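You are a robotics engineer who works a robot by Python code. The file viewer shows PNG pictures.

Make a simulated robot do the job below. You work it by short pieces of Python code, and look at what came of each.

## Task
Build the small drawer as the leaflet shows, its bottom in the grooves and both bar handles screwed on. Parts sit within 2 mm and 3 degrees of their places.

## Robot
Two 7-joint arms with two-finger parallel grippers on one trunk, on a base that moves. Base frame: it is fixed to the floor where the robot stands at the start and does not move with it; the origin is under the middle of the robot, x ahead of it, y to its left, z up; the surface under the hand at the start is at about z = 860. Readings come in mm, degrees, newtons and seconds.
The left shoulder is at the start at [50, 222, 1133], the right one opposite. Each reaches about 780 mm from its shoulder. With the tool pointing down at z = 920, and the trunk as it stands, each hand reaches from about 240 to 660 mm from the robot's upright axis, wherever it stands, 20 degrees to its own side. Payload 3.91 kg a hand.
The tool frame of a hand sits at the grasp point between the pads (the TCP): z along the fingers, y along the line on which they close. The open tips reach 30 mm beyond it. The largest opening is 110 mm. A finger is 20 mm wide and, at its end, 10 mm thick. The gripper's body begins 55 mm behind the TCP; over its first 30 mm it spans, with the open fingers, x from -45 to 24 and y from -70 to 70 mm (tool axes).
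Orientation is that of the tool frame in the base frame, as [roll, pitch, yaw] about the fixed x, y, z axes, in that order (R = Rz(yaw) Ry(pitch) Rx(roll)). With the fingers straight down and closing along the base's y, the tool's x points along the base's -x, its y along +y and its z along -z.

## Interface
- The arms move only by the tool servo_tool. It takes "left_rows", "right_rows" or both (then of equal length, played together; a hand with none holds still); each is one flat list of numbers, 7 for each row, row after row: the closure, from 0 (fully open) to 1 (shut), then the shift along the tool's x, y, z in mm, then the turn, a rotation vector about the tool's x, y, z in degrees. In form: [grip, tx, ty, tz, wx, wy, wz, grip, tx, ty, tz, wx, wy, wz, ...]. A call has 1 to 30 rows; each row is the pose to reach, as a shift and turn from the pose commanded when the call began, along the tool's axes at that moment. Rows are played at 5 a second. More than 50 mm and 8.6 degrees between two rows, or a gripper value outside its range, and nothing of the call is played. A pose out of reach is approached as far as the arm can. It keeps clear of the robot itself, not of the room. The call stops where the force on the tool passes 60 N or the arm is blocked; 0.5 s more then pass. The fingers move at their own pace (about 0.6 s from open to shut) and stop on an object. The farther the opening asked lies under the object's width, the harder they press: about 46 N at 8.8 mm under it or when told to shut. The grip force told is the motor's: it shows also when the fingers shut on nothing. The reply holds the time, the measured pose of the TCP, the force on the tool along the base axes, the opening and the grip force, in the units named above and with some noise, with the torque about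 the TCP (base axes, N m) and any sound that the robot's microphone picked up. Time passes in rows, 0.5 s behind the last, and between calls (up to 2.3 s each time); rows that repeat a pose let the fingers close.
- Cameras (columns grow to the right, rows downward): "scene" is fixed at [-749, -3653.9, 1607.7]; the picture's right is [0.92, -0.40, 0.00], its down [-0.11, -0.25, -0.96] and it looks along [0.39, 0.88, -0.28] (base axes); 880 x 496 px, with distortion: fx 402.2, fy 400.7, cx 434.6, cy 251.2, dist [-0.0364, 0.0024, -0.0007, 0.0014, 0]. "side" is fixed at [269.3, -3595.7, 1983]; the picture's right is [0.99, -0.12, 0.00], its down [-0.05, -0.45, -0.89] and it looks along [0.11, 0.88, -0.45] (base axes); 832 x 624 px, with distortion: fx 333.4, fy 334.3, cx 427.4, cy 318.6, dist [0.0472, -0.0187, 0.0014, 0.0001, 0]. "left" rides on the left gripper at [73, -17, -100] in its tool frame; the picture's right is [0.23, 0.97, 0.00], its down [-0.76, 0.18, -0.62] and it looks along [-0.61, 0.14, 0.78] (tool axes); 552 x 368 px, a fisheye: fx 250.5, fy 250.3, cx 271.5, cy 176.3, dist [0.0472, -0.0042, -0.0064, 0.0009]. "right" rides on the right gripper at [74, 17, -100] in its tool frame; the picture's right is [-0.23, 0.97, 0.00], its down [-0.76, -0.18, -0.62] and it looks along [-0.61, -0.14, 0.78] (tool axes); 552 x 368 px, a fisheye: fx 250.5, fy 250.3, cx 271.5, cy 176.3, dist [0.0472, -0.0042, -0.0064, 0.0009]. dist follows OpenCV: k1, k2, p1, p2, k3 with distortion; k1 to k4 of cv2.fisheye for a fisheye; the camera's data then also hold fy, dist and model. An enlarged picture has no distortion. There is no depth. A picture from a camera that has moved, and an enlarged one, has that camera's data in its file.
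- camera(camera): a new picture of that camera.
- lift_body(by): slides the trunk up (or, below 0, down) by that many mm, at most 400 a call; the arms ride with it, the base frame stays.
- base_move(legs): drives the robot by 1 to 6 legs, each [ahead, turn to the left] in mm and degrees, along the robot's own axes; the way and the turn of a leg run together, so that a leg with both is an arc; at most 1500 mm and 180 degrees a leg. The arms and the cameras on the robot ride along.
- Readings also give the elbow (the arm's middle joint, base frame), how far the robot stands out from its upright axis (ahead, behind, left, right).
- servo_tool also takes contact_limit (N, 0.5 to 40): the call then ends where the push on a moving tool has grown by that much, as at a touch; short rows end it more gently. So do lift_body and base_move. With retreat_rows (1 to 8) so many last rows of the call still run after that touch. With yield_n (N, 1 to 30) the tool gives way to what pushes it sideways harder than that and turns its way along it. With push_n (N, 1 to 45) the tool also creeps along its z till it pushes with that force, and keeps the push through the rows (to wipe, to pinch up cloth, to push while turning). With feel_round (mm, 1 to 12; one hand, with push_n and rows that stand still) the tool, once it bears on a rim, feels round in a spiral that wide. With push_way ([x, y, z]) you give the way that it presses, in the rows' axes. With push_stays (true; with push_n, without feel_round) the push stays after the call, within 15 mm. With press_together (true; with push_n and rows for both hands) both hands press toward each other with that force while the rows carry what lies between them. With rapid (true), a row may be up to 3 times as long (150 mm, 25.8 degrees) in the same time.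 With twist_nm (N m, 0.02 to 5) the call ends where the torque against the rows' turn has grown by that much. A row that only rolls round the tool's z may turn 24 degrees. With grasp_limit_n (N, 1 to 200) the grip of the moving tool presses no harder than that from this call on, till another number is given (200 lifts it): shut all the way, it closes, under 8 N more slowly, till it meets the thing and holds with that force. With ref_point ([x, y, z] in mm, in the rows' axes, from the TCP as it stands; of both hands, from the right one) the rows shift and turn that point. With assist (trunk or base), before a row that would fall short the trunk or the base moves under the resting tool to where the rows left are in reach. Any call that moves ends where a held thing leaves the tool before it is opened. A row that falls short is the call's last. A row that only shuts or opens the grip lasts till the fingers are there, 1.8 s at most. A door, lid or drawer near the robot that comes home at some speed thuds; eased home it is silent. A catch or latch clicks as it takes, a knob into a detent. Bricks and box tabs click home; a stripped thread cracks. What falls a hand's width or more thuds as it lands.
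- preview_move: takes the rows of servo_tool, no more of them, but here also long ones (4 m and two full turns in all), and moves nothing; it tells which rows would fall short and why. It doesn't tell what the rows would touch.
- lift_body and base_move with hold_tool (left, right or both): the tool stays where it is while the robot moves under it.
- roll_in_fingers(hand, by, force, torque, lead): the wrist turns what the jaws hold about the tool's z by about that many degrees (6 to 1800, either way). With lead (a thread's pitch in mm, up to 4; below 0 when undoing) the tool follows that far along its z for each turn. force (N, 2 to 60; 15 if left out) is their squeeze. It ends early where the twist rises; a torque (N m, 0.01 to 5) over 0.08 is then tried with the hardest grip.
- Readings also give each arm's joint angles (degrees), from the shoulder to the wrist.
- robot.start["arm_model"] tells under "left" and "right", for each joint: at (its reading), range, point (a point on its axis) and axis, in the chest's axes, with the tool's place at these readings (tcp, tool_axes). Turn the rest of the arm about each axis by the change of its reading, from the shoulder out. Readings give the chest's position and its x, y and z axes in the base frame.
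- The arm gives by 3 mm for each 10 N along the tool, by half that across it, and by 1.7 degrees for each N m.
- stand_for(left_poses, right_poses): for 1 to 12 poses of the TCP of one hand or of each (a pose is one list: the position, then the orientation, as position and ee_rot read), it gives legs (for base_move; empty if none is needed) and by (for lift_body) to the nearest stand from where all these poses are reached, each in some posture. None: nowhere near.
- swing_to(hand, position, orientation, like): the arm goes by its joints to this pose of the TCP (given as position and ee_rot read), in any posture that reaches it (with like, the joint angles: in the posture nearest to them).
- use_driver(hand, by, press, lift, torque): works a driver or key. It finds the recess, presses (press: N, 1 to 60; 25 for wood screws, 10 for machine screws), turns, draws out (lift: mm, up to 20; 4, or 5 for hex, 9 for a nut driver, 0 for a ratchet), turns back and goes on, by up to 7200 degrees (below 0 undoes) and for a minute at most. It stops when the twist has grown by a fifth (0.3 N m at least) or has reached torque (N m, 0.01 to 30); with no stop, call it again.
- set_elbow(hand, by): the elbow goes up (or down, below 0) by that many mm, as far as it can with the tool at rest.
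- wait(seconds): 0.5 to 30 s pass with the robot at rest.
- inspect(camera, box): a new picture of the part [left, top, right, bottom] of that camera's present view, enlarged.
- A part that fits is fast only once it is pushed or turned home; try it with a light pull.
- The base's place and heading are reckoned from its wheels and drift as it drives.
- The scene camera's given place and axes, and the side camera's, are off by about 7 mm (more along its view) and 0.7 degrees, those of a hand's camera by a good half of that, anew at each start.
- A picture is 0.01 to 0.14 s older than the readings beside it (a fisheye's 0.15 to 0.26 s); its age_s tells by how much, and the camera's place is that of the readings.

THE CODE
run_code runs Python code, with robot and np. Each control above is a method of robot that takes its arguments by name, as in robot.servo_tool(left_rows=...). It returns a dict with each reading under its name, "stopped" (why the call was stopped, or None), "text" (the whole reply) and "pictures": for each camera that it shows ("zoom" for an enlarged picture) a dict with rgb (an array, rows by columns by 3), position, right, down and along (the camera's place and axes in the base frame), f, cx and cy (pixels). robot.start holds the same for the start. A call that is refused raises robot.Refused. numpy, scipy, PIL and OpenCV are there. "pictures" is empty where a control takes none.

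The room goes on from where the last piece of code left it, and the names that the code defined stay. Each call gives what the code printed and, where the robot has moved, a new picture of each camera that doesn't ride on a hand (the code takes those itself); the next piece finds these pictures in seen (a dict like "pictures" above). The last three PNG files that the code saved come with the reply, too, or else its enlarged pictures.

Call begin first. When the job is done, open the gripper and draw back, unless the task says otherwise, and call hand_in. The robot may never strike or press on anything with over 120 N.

Request:
begin()

```text
The code runs in /workdir/runs/start0.
t: 0.0
left_position: [334.6, 333.5, 1136.7]
left_ee_rot: [180.0, 0.2, -179.9]
left_force: [0.5, -0.2, -0.3]
left_torque: [0.02, 0.02, -0.01]
left_gripper_width: 110.1
left_grasp_force: 0.1
left_joint angles: [-3.0, 124.2, 21.8, 111.7, 128.1, -91.9, 30.1]
left_elbow: [76.4, 466.1, 1305.2]
right_position: [441.0, -42.7, 1122.6]
right_ee_rot: [-180.0, 0.0, -179.9]
right_force: [0.7, 0.1, -0.7]
right_torque: [-0.01, 0.02, -0.01]
right_gripper_width: 110.1
right_grasp_force: 0.2
right_joint angles: [133.0, 13.6, -116.7, 82.6, -46.8, 84.4, -123.4]
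right_elbow: [272.7, -275.4, 1326.3]
trunk travel left (down, up): [-375.0, 107.0]
robot x, y, heading: [-0.2, 0.1, -0.2]
stands out: [488.0, 293.0, 538.0, 345.0]
chest position: [-0.3, -0.0, 1133.3]
chest axes: [[1.0, 0.0, 0.0], [0.0, 1.0, 0.0], [0.0, 0.0, 1.0]]
at 0 s; pictures: scene, side
```

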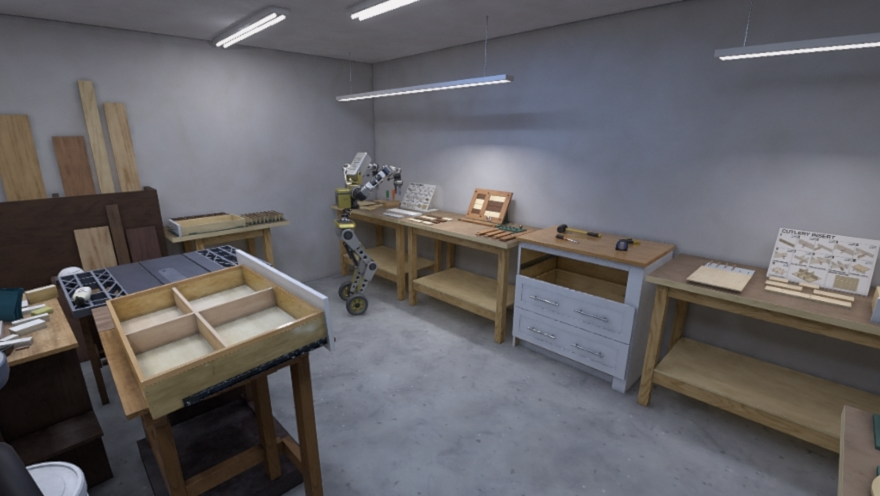

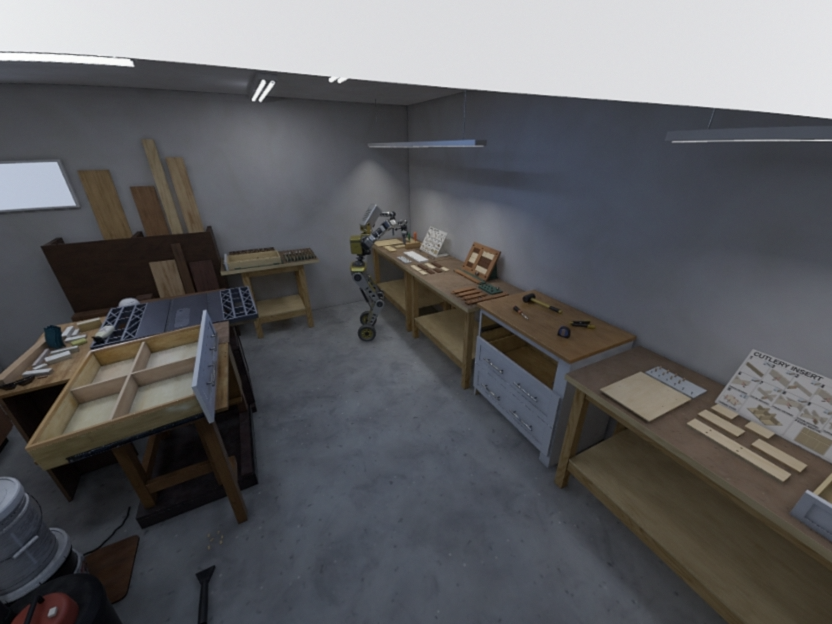

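```python
from PIL import Image
import json
def save(p,name):
    Image.fromarray(np.asarray(p['rgb']).astype(np.uint8)).save(name)
l=robot.camera(camera='left'); r=robot.camera(camera='right')
print(l['text']); print({k:v for k,v in l['pictures']['left'].items() if k!='rgb'})
save(l['pictures']['left'],'l.png'); save(r['pictures']['right'],'r.png')
z=robot.inspect(camera='scene',box=[330,150,490,250]); save(z['pictures']['zoom'],'z.png')
print({k:v for k,v in z['pictures']['zoom'].items() if k!='rgb'})
print(robot.start.keys()); print(robot.start['arm_model'])
```

```text
taken
{'position': array([ 263.1,  316.5, 1237.3]), 'right': array([-2.290e-01,  9.735e-01,  1.000e-04]), 'down': array([0.761 , 0.1789, 0.6237]), 'along': array([ 0.6071,  0.1429, -0.7817]), 'f': 250.5, 'cx': 271.5, 'cy': 176.3, 'fy': 250.3, 'dist': array([ 0.0472, -0.0042, -0.0064,  0.0009]), 'model': 'fisheye', 'age_s': 0.187}
{'position': array([ -749. , -3653.9,  1607.7]), 'right': array([ 0.9154, -0.4026,  0.    ]), 'down': array([-0.1111, -0.2526, -0.9612]), 'along': array([ 0.387 ,  0.8798, -0.2759]), 'f': 1983.2, 'cx': 562.4, 'cy': 503.3, 'age_s': 0.097}
dict_keys(['stopped', 'text', 't', 'left_position', 'left_ee_rot', 'left_force', 'left_torque', 'left_gripper_width', 'left_grasp_force', 'left_joint angles', 'left_elbow', 'right_position', 'right_ee_rot', 'right_force', 'right_torque', 'right_gripper_width', 'right_grasp_force', 'right_joint angles', 'right_elbow', 'trunk travel left (down, up)', 'robot x, y, heading', 'stands out', 'chest position', 'chest axes', 'pictures', 'arm_model'])
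{'left': {'at': [-2.99, 124.22, 21.84, 111.65, 128.12, -91.85, 30.11], 'range': [[-66.0, 170.0], [-23.0, 147.0], [-147.0, 147.0], [2.0, 144.0], [-164.0, 164.0], [-115.0, 115.0], [-172.0, 172.0]], 'point': [[50.0, 157.8, 0.0], [50.0, 222.2, 0.0], [52.6, 296.1, 50.1], [77.6, 464.1, 172.3], [164.9, 431.9, 187.7], [334.4, 334.1, 194.3], [334.5, 334.1, 139.3]], 'axis': [[0.0, -1.0, 0.0], [0.9986, 0.0, -0.0522], [-0.0293, -0.8269, -0.5616], [0.3315, 0.522, -0.7859], [-0.8657, 0.4995, -0.0333], [-0.4998, -0.8661, -0.0007], [-0.0012, -0.0001, 1.0]], 'slides': [False, False, False, False, False, False, False], 'tcp': [334.6, 334.1, 4.3], 'tool_axes': [[-1.0, -0.0021, -0.0012], [-0.0021, 1.0, 0.0001], [0.0012, 0.0001, -1.0]]}, 'right': {'at': [133.04, 13.59, -116.69, 82.61, -46.78, 84.37, -123.37], 'range': [[-66.0, 170.0], [-23.0, 147.0], [-147.0, 147.0], [2.0, 144.0], [-164.0, 164.0], [-115.0, 115.0], [-172.0, 172.0]], 'point': [[50.0, -157.8, 0.0], [50.0, -222.2, 0.0], [113.4, -243.2, 59.2], [270.6, -274.8, 193.7], [334.0, -205.1, 198.3], [441.2, -42.4, 179.1], [441.2, -42.4, 124.1]], 'axis': [[0.0, -1.0, 0.0], [0.6826, 0.0, -0.7308], [0.7104, -0.235, 0.6635], [-0.5327, 0.4365, 0.725], [0.5475, 0.831, -0.098], [-0.835, 0.5502, -0.0002], [0.0003, 0.0, -1.0]], 'slides': [False, False, False, False, False, False, False], 'tcp': [441.3, -42.4, -10.9], 'tool_axes': [[-1.0, 0.0002, -0.0003], [0.0002, 1.0, 0.0], [0.0003, 0.0, -1.0]]}}
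at 0 s; pictures: l.png, r.png, z.png
```

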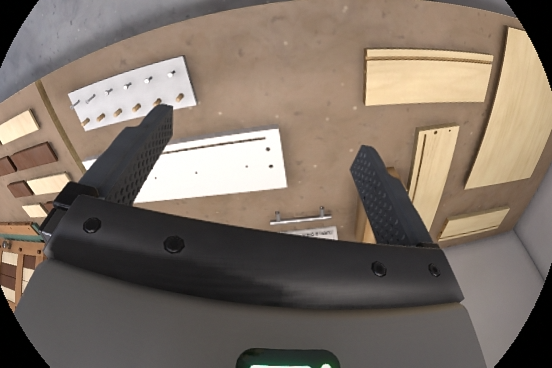

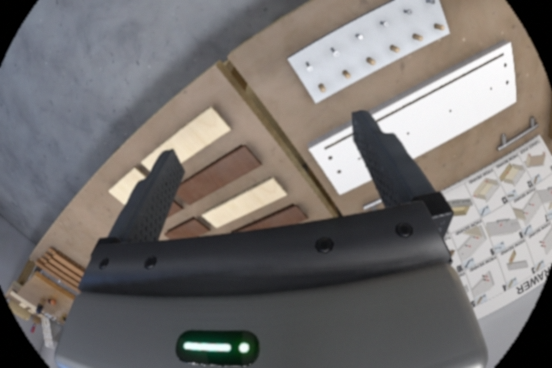

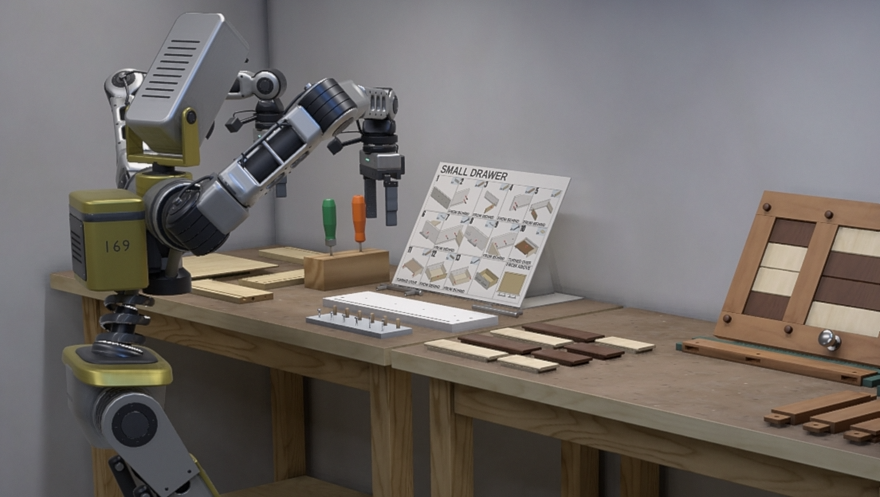

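```python
z=robot.inspect(camera='scene',box=[398,176,440,210]); save(z['pictures']['zoom'],'z1.png')
z=robot.inspect(camera='right',box=[420,150,552,340]); save(z['pictures']['zoom'],'z2.png')
z=robot.inspect(camera='side',box=[370,215,470,290]); save(z['pictures']['zoom'],'z3.png')
```

```text
at 0 s; pictures: z1.png, z2.png, z3.png
```

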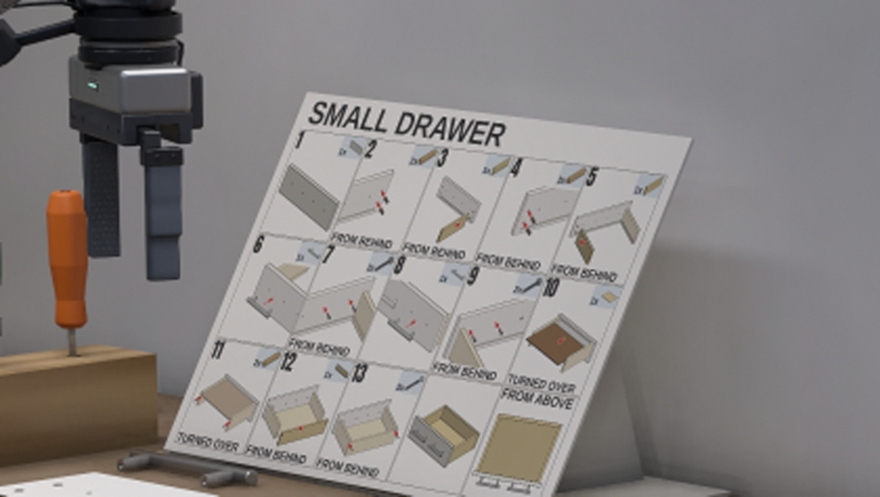

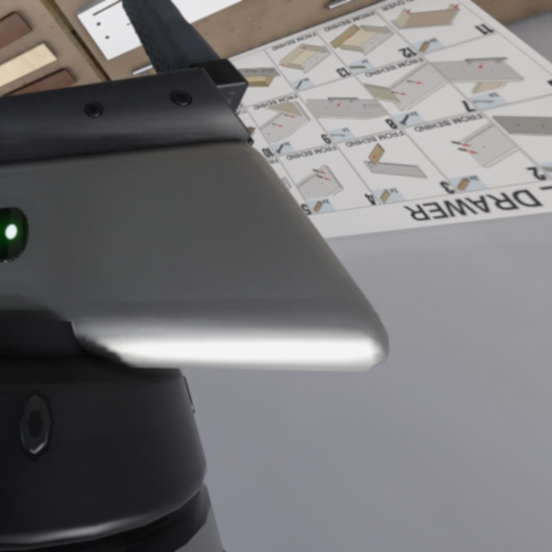

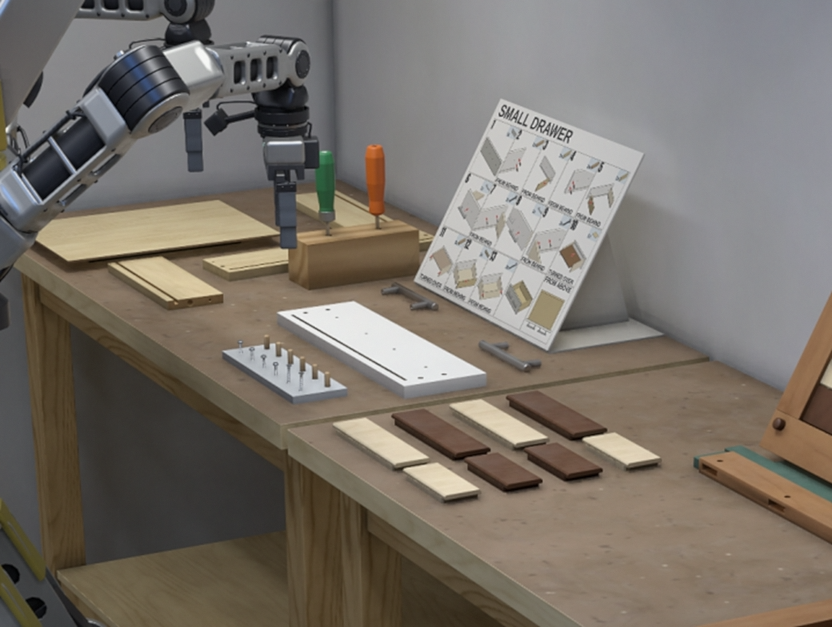

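```python
import cv2
from scipy.spatial.transform import Rotation as Rot
np.set_printoptions(precision=2,suppress=True)
S={}
def upd(r):
    for k,v in r.items():
        if k not in('pictures','text'): S[k]=v
    return r
upd(robot.start)
def rpy2R(e): return Rot.from_euler('xyz',e,degrees=True).as_matrix()
def R2rpy(R): return Rot.from_matrix(R).as_euler('xyz',degrees=True)
def rv(v): return Rot.from_rotvec(np.radians(np.array(v,float))).as_matrix()
def pose(h): return np.array(S[h+'_position'],float), rpy2R(S[h+'_ee_rot'])
def camR(p):
    M=np.stack([p['right'],p['down'],p['along']],1).astype(float)
    U,_,V=np.linalg.svd(M); return U@V
def proj(p,X):
    X=np.atleast_2d(np.array(X,float)); C=(X-p['position'])@camR(p)
    fx=p['f']; fy=p.get('fy',fx)
    if p.get('model')=='fisheye':
        r=np.hypot(C[:,0],C[:,1]); th=np.arctan2(r,C[:,2]); k=p['dist']
        td=th*(1+k[0]*th**2+k[1]*th**4+k[2]*th**6+k[3]*th**8); s=td/np.maximum(r,1e-9)
        return np.stack([fx*C[:,0]*s+p['cx'],fy*C[:,1]*s+p['cy']],1)
    x=C[:,0]/C[:,2]; y=C[:,1]/C[:,2]
    if 'dist' in p and p['dist'] is not None:
        k1,k2,p1,p2,k3=p['dist']; r2=x*x+y*y; a=1+k1*r2+k2*r2**2+k3*r2**3
        x,y=x*a+2*p1*x*y+p2*(r2+2*x*x), y*a+p1*(r2+2*y*y)+2*p2*x*y
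    return np.stack([fx*x+p['cx'],fy*y+p['cy']],1)
def ray(p,uv):
    fx=p['f']; fy=p.get('fy',fx); K=np.array([[fx,0,p['cx']],[0,fy,p['cy']],[0,0,1.]])
    x=(uv[0]-p['cx'])/fx; y=(uv[1]-p['cy'])/fy
    if p.get('model')=='fisheye':
        td=np.hypot(x,y); k=p['dist']; th=td
        for i in range(30): th=td/(1+k[0]*th**2+k[1]*th**4+k[2]*th**6+k[3]*th**8)
        d=np.array([np.sin(th)*x/max(td,1e-9),np.sin(th)*y/max(td,1e-9),np.cos(th)])
    elif 'dist' in p and p['dist'] is not None:
        q=cv2.undistortPoints(np.array([[uv]],float),K,np.array(p['dist'],float))[0,0]; d=np.array([q[0],q[1],1])
    else: d=np.array([x,y,1.])
    d=camR(p)@d; return np.array(p['position'],float), d/np.linalg.norm(d)
def onz(p,uv,z):
    o,d=ray(p,uv); return o+d*(z-o[2])/d[2]
def tri(obs):
    A=np.zeros((3,3)); b=np.zeros(3); rs=[ray(p,uv) for p,uv in obs]
    for o,d in rs:
        M=np.eye(3)-np.outer(d,d); A+=M; b+=M@o
    X=np.linalg.solve(A,b)
    return X,[round(float(np.linalg.norm(np.cross(X-o,d))),2) for o,d in rs]
def ortho(p,x0,x1,y0,y1,z,s=1.5,grid=50):
    # top view: up = +x, left = +y
    H=int((x1-x0)*s); W=int((y1-y0)*s)
    xs=x1-(np.arange(H)+.5)/s; ys=y1-(np.arange(W)+.5)/s
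    XX,YY=np.meshgrid(xs,ys,indexing='ij')
    P=np.stack([XX.ravel(),YY.ravel(),np.full(XX.size,z)],1)
    uv=proj(p,P).astype(np.float32)
    im=cv2.remap(np.asarray(p['rgb']).astype(np.uint8),uv[:,0].reshape(H,W),uv[:,1].reshape(H,W),cv2.INTER_CUBIC)
    if grid:
        for x in np.arange(np.ceil(x0/grid)*grid,x1,grid):
            v=int((x1-x)*s); cv2.line(im,(0,v),(8,v),(255,0,0),1); cv2.putText(im,str(int(x)),(10,v+4),0,0.4,(255,0,0),1)
            for y in np.arange(np.ceil(y0/grid)*grid,y1,grid):
                cv2.drawMarker(im,(int((y1-y)*s),v),(255,0,0),0,5,1)
        for y in np.arange(np.ceil(y0/grid)*grid,y1,grid):
            u=int((y1-y)*s); cv2.line(im,(u,0),(u,8),(255,0,0),1); cv2.putText(im,str(int(y)),(u-12,20),0,0.4,(255,0,0),1)
    return im
def sv(im,name): Image.fromarray(im).save(name)
L0=l['pictures']['left']; R0=r['pictures']['right']
sv(ortho(L0,200,900,-100,1100,865,1.0),'o1.png'); sv(ortho(R0,200,900,-400,600,865,1.0),'o2.png')
z=robot.inspect(camera='scene',box=[398,176,440,210])['pictures']['zoom']
z3=robot.inspect(camera='side',box=[370,215,470,290])['pictures']['zoom']
for a,b in [((307,93),(501,99)),((692,138),(644,152))]: print(tri([(z,a),(z3,b)]))
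print(onz(z3,(550,351),860),onz(z3,(414,280),860))
```

```text
(array([ 811.82,  580.62, 1115.38]), [2.23, 2.23])
(array([ 960.98,  193.81, 1117.24]), [3.9, 3.9])
[824.56 142.7  860.  ] [673.17 535.34 860.  ]
at 0 s; pictures: o1.png, o2.png
```

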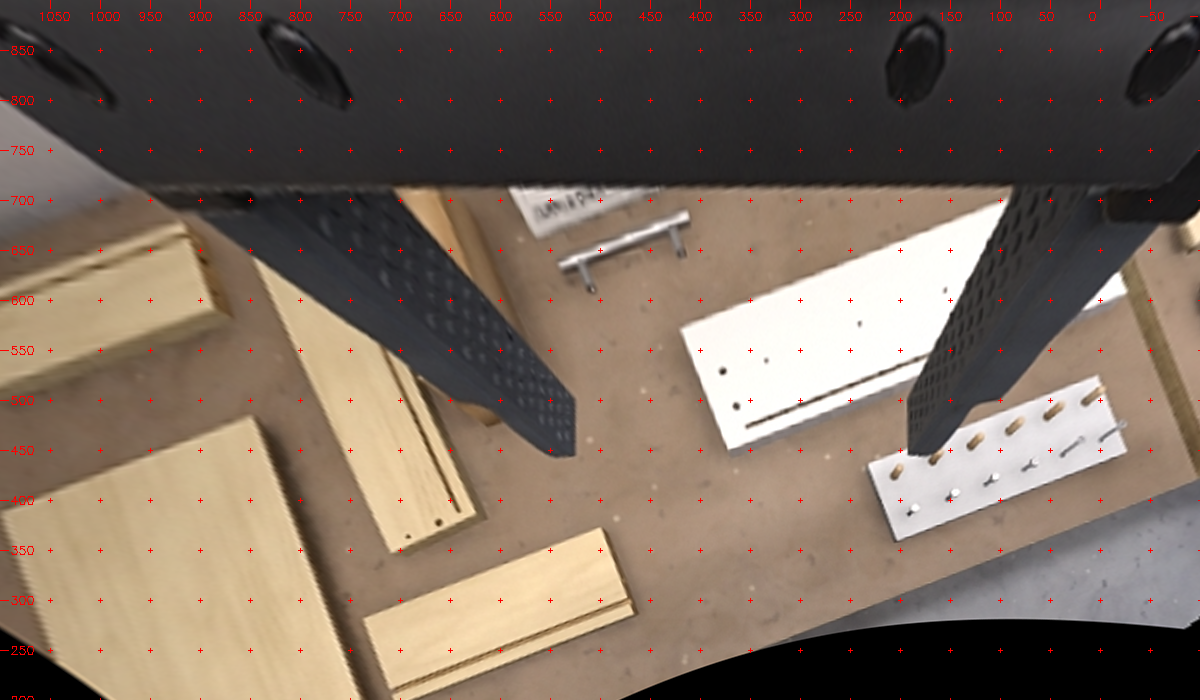

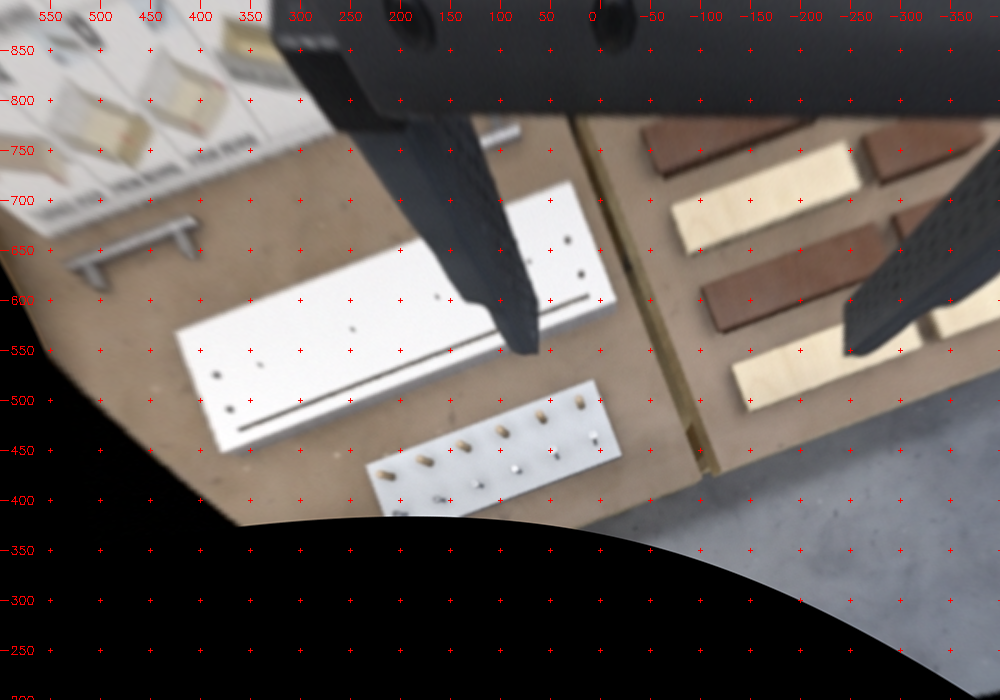

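```python
G={'left':0.0,'right':0.0}
def brief(r,hs=('left','right')):
    s='t=%.0f stop=%s'%(r.get('t',0),r.get('stopped'))
    for h in hs:
        s+=' | %s p=%s e=%s F=%s T=%s w=%.1f g=%.0f'%(h[0],r[h+'_position'],r[h+'_ee_rot'],r[h+'_force'],r[h+'_torque'],r[h+'_gripper_width'],r[h+'_grasp_force'])
    known=('t:','left_','right_','trunk','robot x','stands','chest')
    ex=[x for x in r['text'].split('\n') if x and not x.startswith(known)]
    if ex: s+='\n   '+' / '.join(ex)
    print(s)
def mkrows(p0,R0,way,g,step=40,astep=7.5):
    rows=[]; pa,Ra=p0,R0
    for pb,Rb in way:
        pb=np.array(pb,float); d=Rot.from_matrix(Ra.T@Rb).as_rotvec()
        n=int(max(1,np.ceil(np.linalg.norm(pb-pa)/step),np.ceil(np.degrees(np.linalg.norm(d))/astep)))
        for i in range(1,n+1):
            rows.append((pa+(pb-pa)*i/n, Ra@Rot.from_rotvec(d*i/n).as_matrix(), g))
        pa,Ra=pb,Rb
    return rows
def flat(p0,R0,rows):
    o=[]
    for p,R,g in rows:
        o+=[float(g)]+[float(x) for x in R0.T@(p-p0)]+[float(x) for x in np.degrees(Rot.from_matrix(R0.T@R).as_rotvec())]
    return o
def go(h,p=None,R=None,g=None,step=40,astep=7.5,hold=1,quiet=False,**kw):
    p0,R0=pose(h)
    if p is None: p=p0
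    if R is None: R=R0
    if g is not None: G[h]=g
    rows=mkrows(p0,R0,[(p,R)],G[h],step,astep); rows+=[rows[-1]]*hold
    while rows:
        ch,rows=rows[:30],rows[30:]
        r=upd(robot.servo_tool(**{h+'_rows':flat(p0,R0,ch)},**kw))
        if r['stopped']: break
        p0,R0=ch[-1][0],ch[-1][1]
    if not quiet or r['stopped']: brief(r,(h,))
    return r
def prev(h,way):
    p0,R0=pose(h)
    r=robot.preview_move(**{h+'_rows':flat(p0,R0,[(np.array(p,float),R,G[h]) for p,R in way])}); print(r['text'])
def cam(h,name=None):
    p=robot.camera(camera=h)['pictures'][h]
    if name: save(p,name)
    return p
def zoom(h,box,name=None,flip=False):
    p=robot.inspect(camera=h,box=[int(x) for x in box])['pictures']['zoom']
    if name: sv(np.ascontiguousarray(np.asarray(p['rgb']).astype(np.uint8)[::-1,::-1]) if flip else np.asarray(p['rgb']).astype(np.uint8),name)
    return p
DOWN=np.diag([-1.,1,-1])
def Rz(a): return rv([0,0,a])
def Ry(a): return rv([0,a,0])
def Rx(a): return rv([a,0,0])
Rt=Rz(12)@Ry(-45)@DOWN
print(Rt)
prev('left',[((560,290,1130),Rt)])
```

```text
[[-0.69 -0.21  0.69]
 [-0.15  0.98  0.15]
 [-0.71  0.   -0.71]]
every row is in reach
at 0 s; pictures: scene, side
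```

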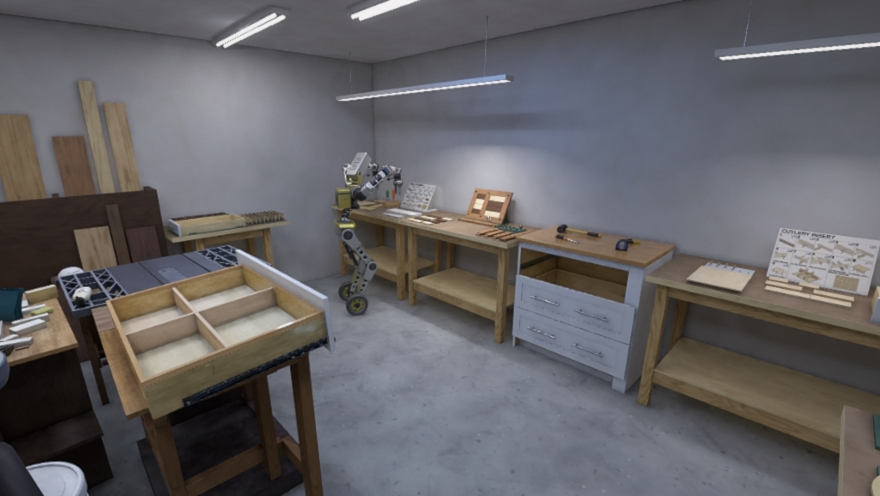

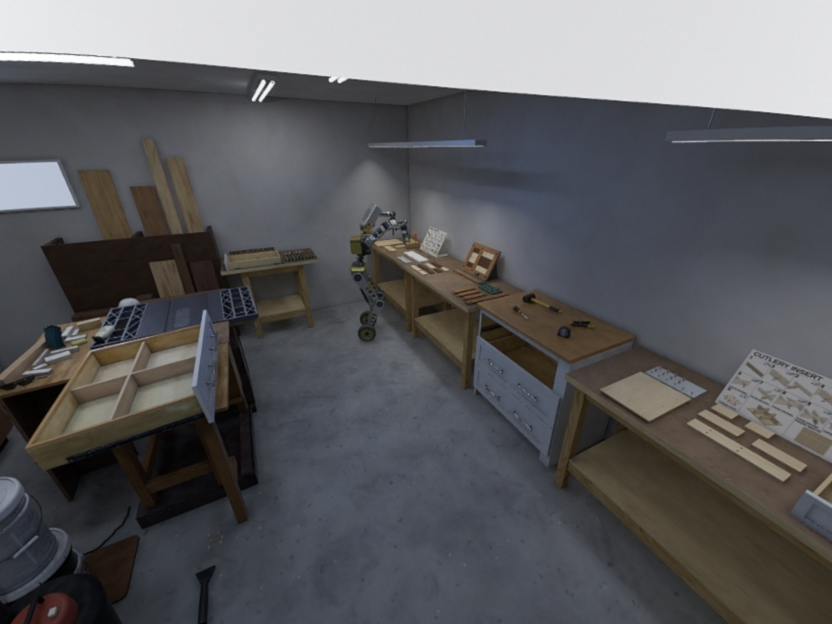

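```python
go('left',(560,290,1130),Rt)
p=cam('left'); sv(np.ascontiguousarray(p['rgb'][::-1,::-1]),'l.png')
z=zoom('left',[150,0,400,230],'z.png',True)
```

```text
t=2 stop=None | l p=[558.5, 290.4, 1131.1] e=[179.9, 44.7, -168.1] F=[-0.2, -0.1, 0.2] T=[0.03, 0.01, -0.01] w=110.1 g=0
   left joints allow a turn about the tool's z of: [230.0, -100.0]
at 2 s; pictures: scene, side, l.png, z.png
```

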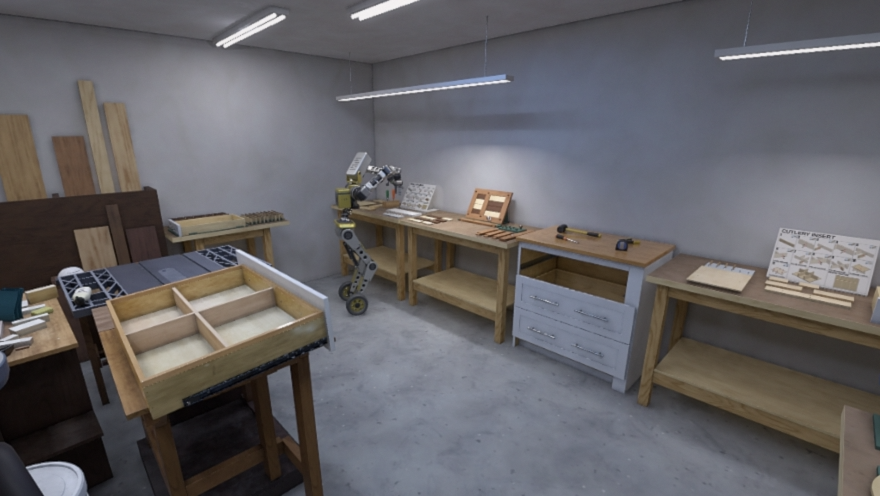

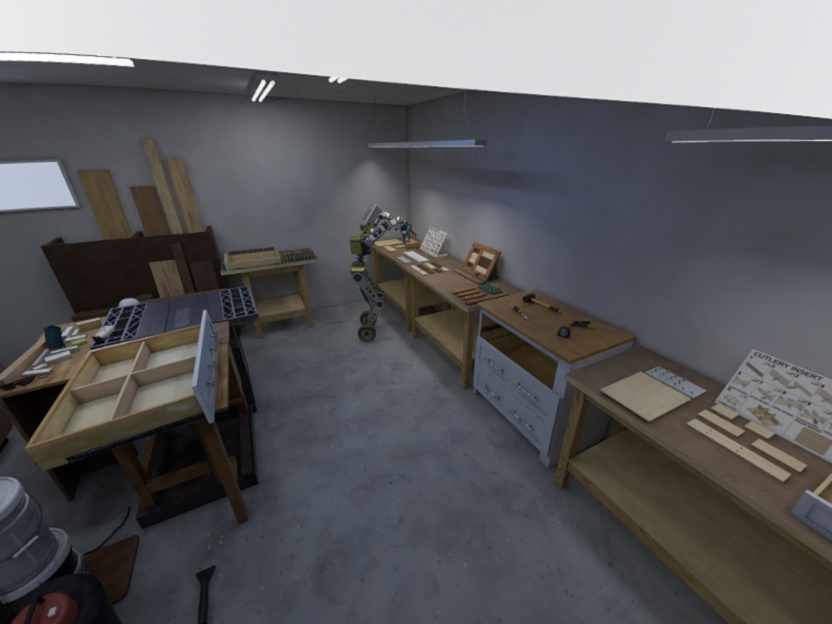

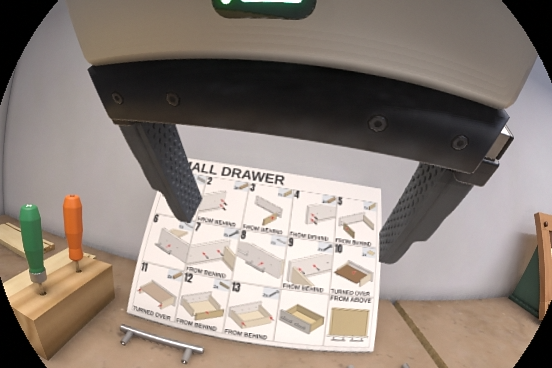

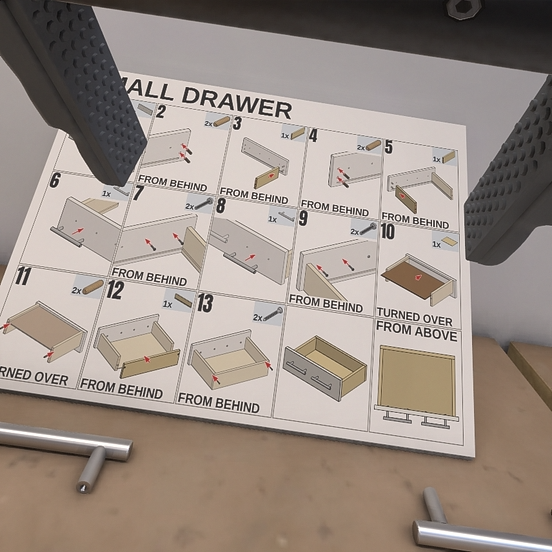

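```python
def fb(x0,y0,x1,y1): return [552-x1,368-y1,552-x0,368-y0]
ims=[]
cells=[(215,200),(266,205),(312,210),(358,217),(170,240),(212,250),(263,255),(310,262),(355,265),(157,290),(203,300),(254,306),(302,313),(351,322)]
for cx,cy in cells:
    z=zoom('left',fb(cx-30,cy-30,cx+30,cy+30)); ims.append(np.asarray(z['rgb'])[::-1,::-1])
print(ims[0].shape)
def sheet(ims,n):
    ims=list(ims)
    while len(ims)%n: ims.append(np.zeros_like(ims[0]))
    return np.ascontiguousarray(np.vstack([np.hstack(ims[i:i+n]) for i in range(0,len(ims),n)]).astype(np.uint8))
sv(sheet(ims[0:4],2),'a.png'); sv(sheet(ims[4:9],3),'b.png'); sv(sheet(ims[9:],3),'c.png')
```

```text
(552, 552, 3)
at 2 s; pictures: a.png, b.png, c.png
```

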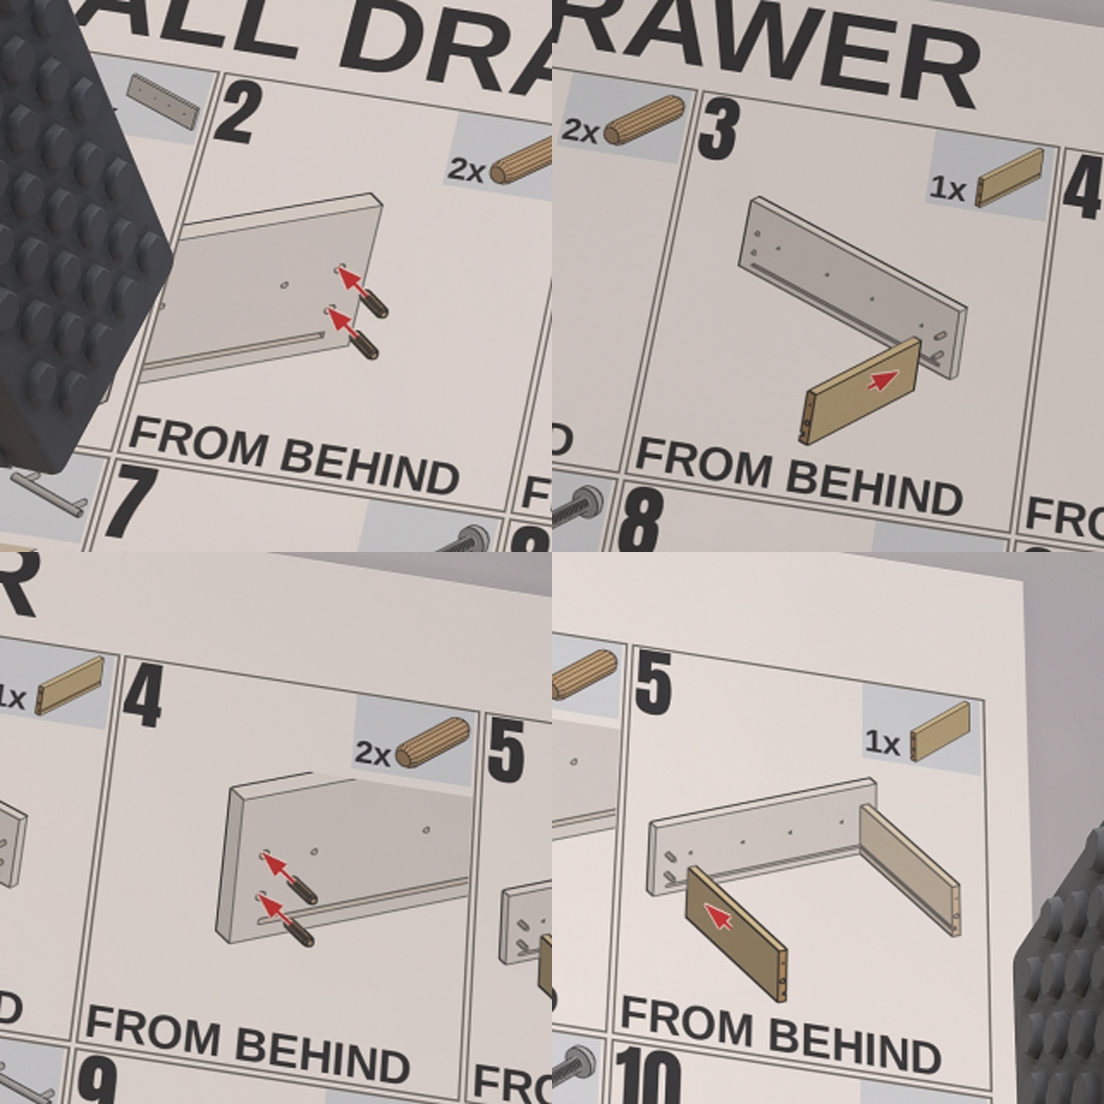

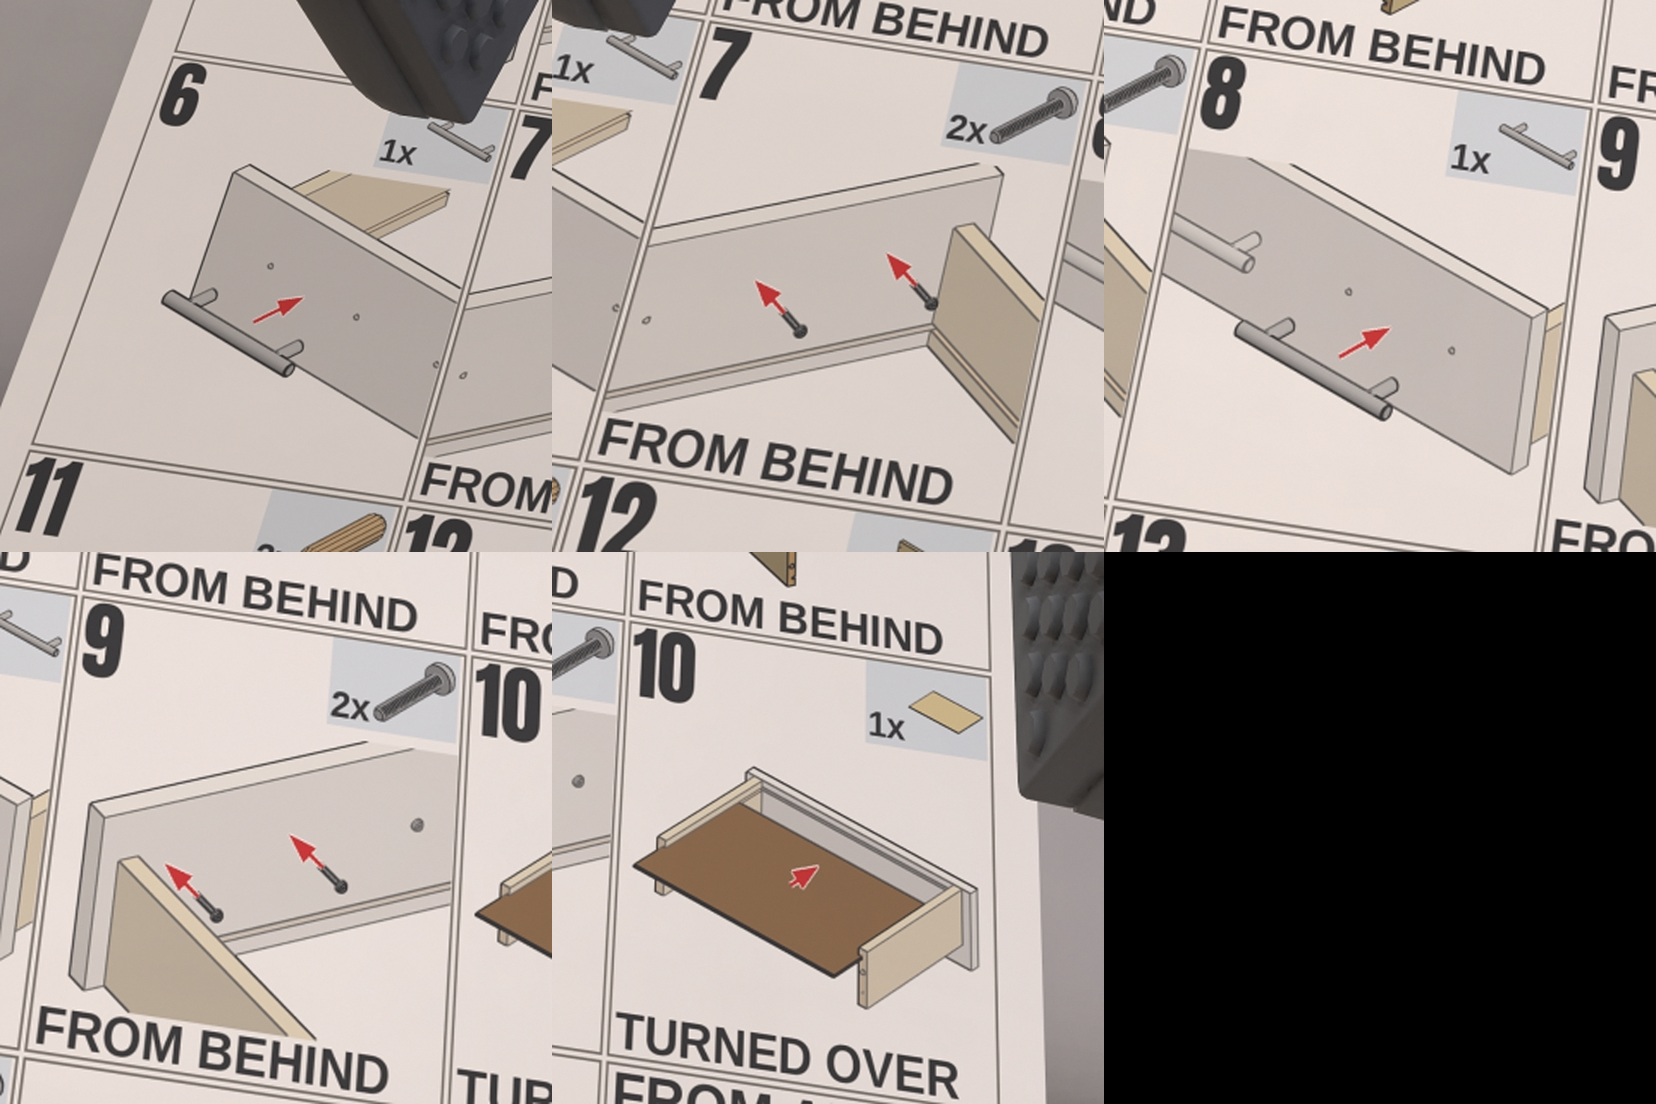

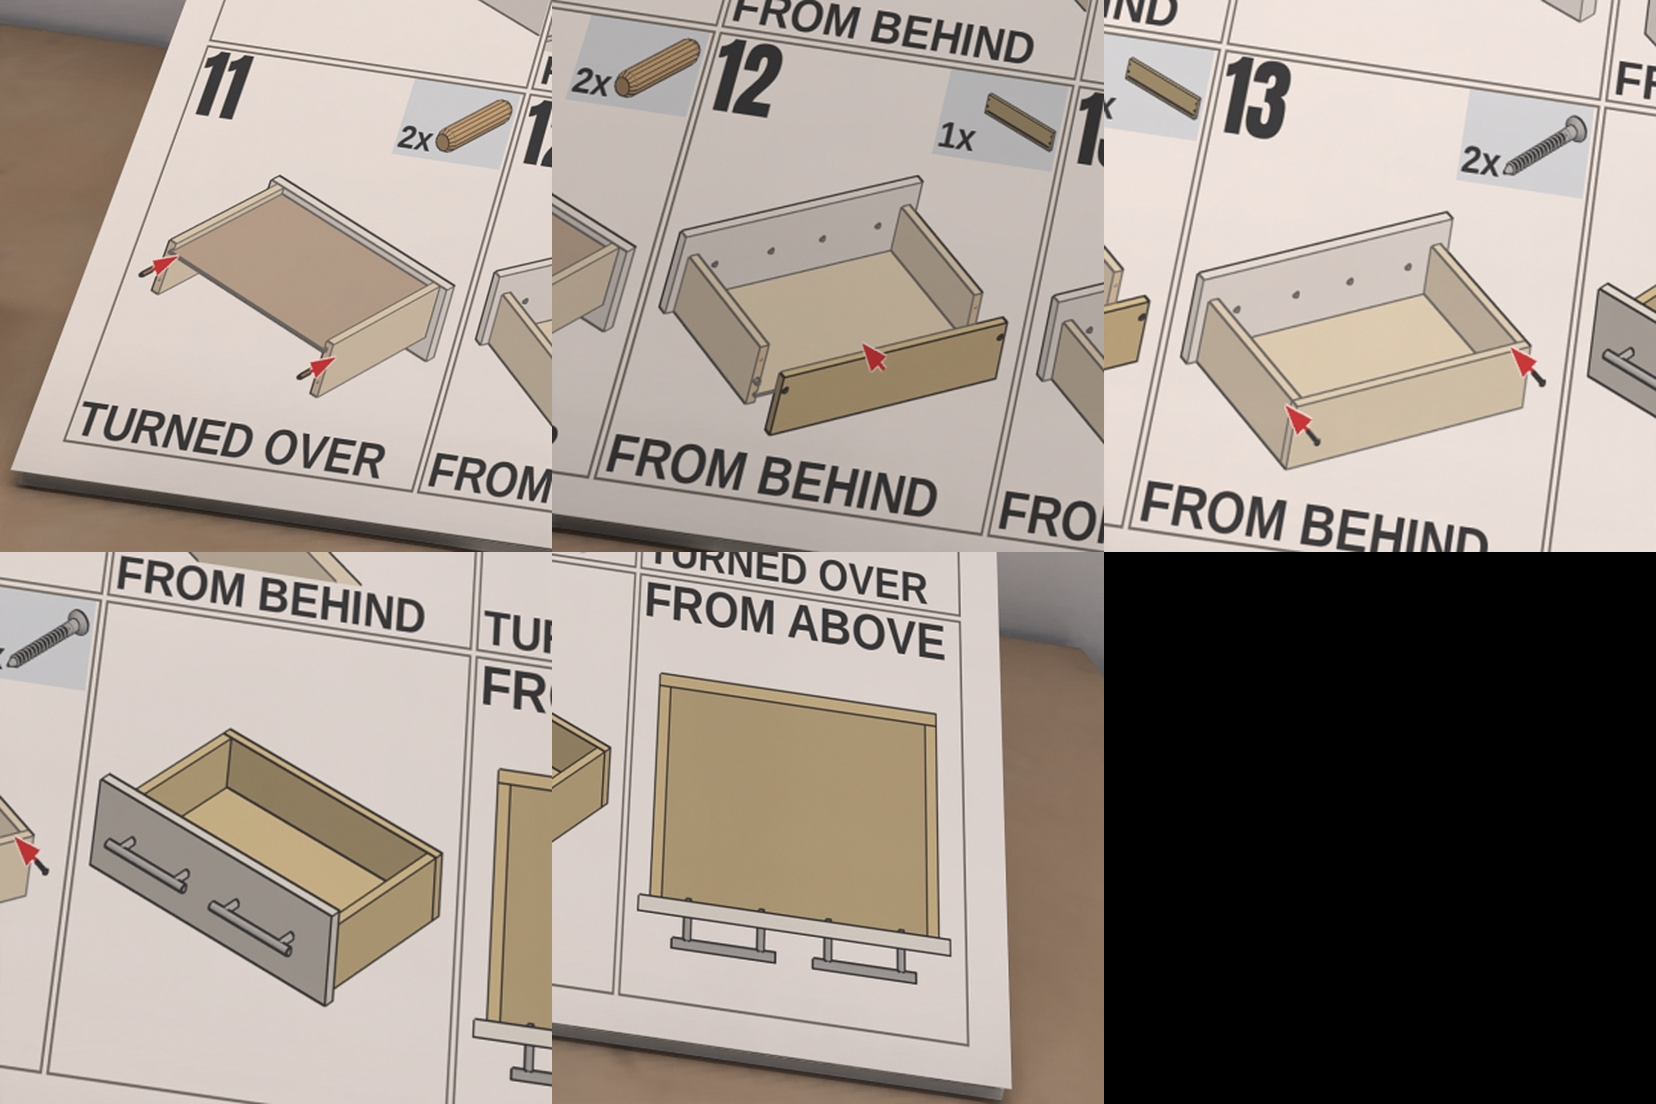

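```python
z=zoom('left',fb(10,185,110,300),'z1.png',True)
go('left',(520,340,1130),Rz(20)@Ry(-45)@DOWN)
z=zoom('left',[150,0,400,230],'z2.png',True)
go('left',(400,470,1130),Rz(20)@DOWN)
p=cam('left','l.png')
```

```text
t=3 stop=None | l p=[521.7, 339.3, 1128.5] e=[-179.5, 45.4, -159.5] F=[0.0, -0.1, 0.1] T=[-0.01, 0.0, 0.02] w=110.1 g=0
   left joints allow a turn about the tool's z of: [240.0, -100.0]
t=5 stop=None | l p=[399.4, 471.6, 1129.4] e=[179.9, -0.3, -160.1] F=[0.1, -0.6, 0.2] T=[0.01, 0.01, 0.0] w=110.1 g=0
   left joints allow a turn about the tool's z of: [200.0, -160.0]
at 5 s; pictures: scene, side, z1.png, z2.png, l.png
```

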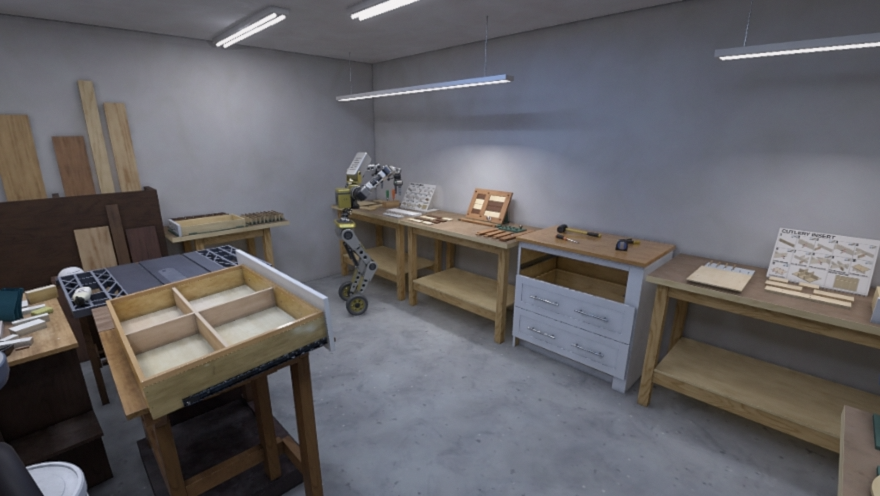

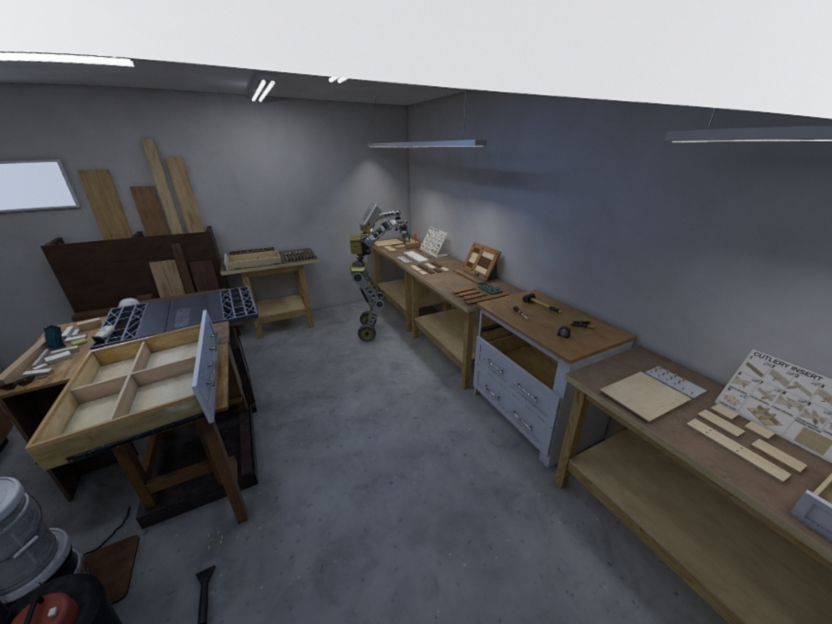

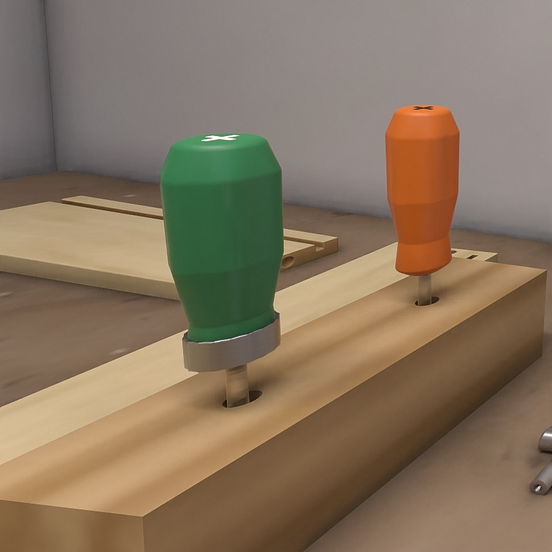

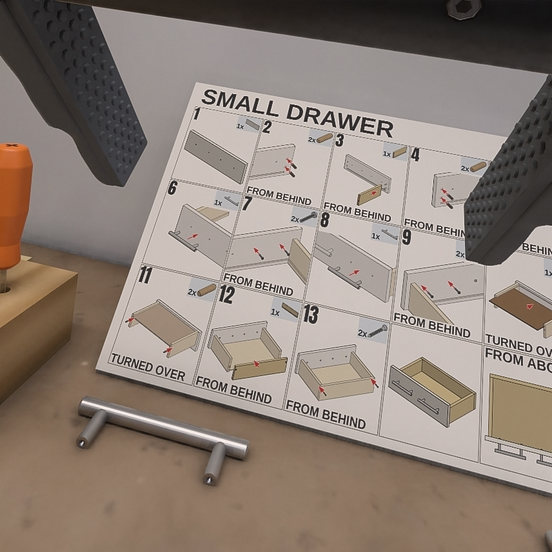

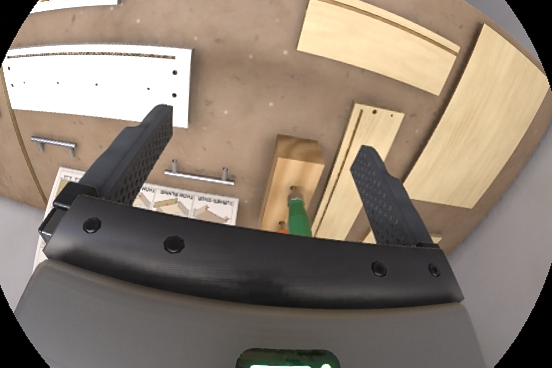

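```python
go('right',(430,-230,1130),Rz(20)@DOWN)
go('left',(400,150,1000),Rz(20)@DOWN)
p=cam('left','l.png')
z=zoom('left',[150,20,400,200],'z1.png',True)
```

```text
t=6 stop=None | r p=[429.0, -229.3, 1126.4] e=[180.0, 0.2, -160.1] F=[-0.1, 1.2, -0.7] T=[-0.04, 0.03, -0.02] w=110.1 g=0
   right joints allow a turn about the tool's z of: [340.0, -20.0]
t=9 stop=None | l p=[401.2, 149.1, 1001.8] e=[179.8, -0.2, -160.1] F=[0.3, -0.9, 0.1] T=[-0.02, 0.05, -0.01] w=110.1 g=0
   left joints allow a turn about the tool's z of: [250.0, -90.0]
at 9 s; pictures: scene, side, l.png, z1.png
```

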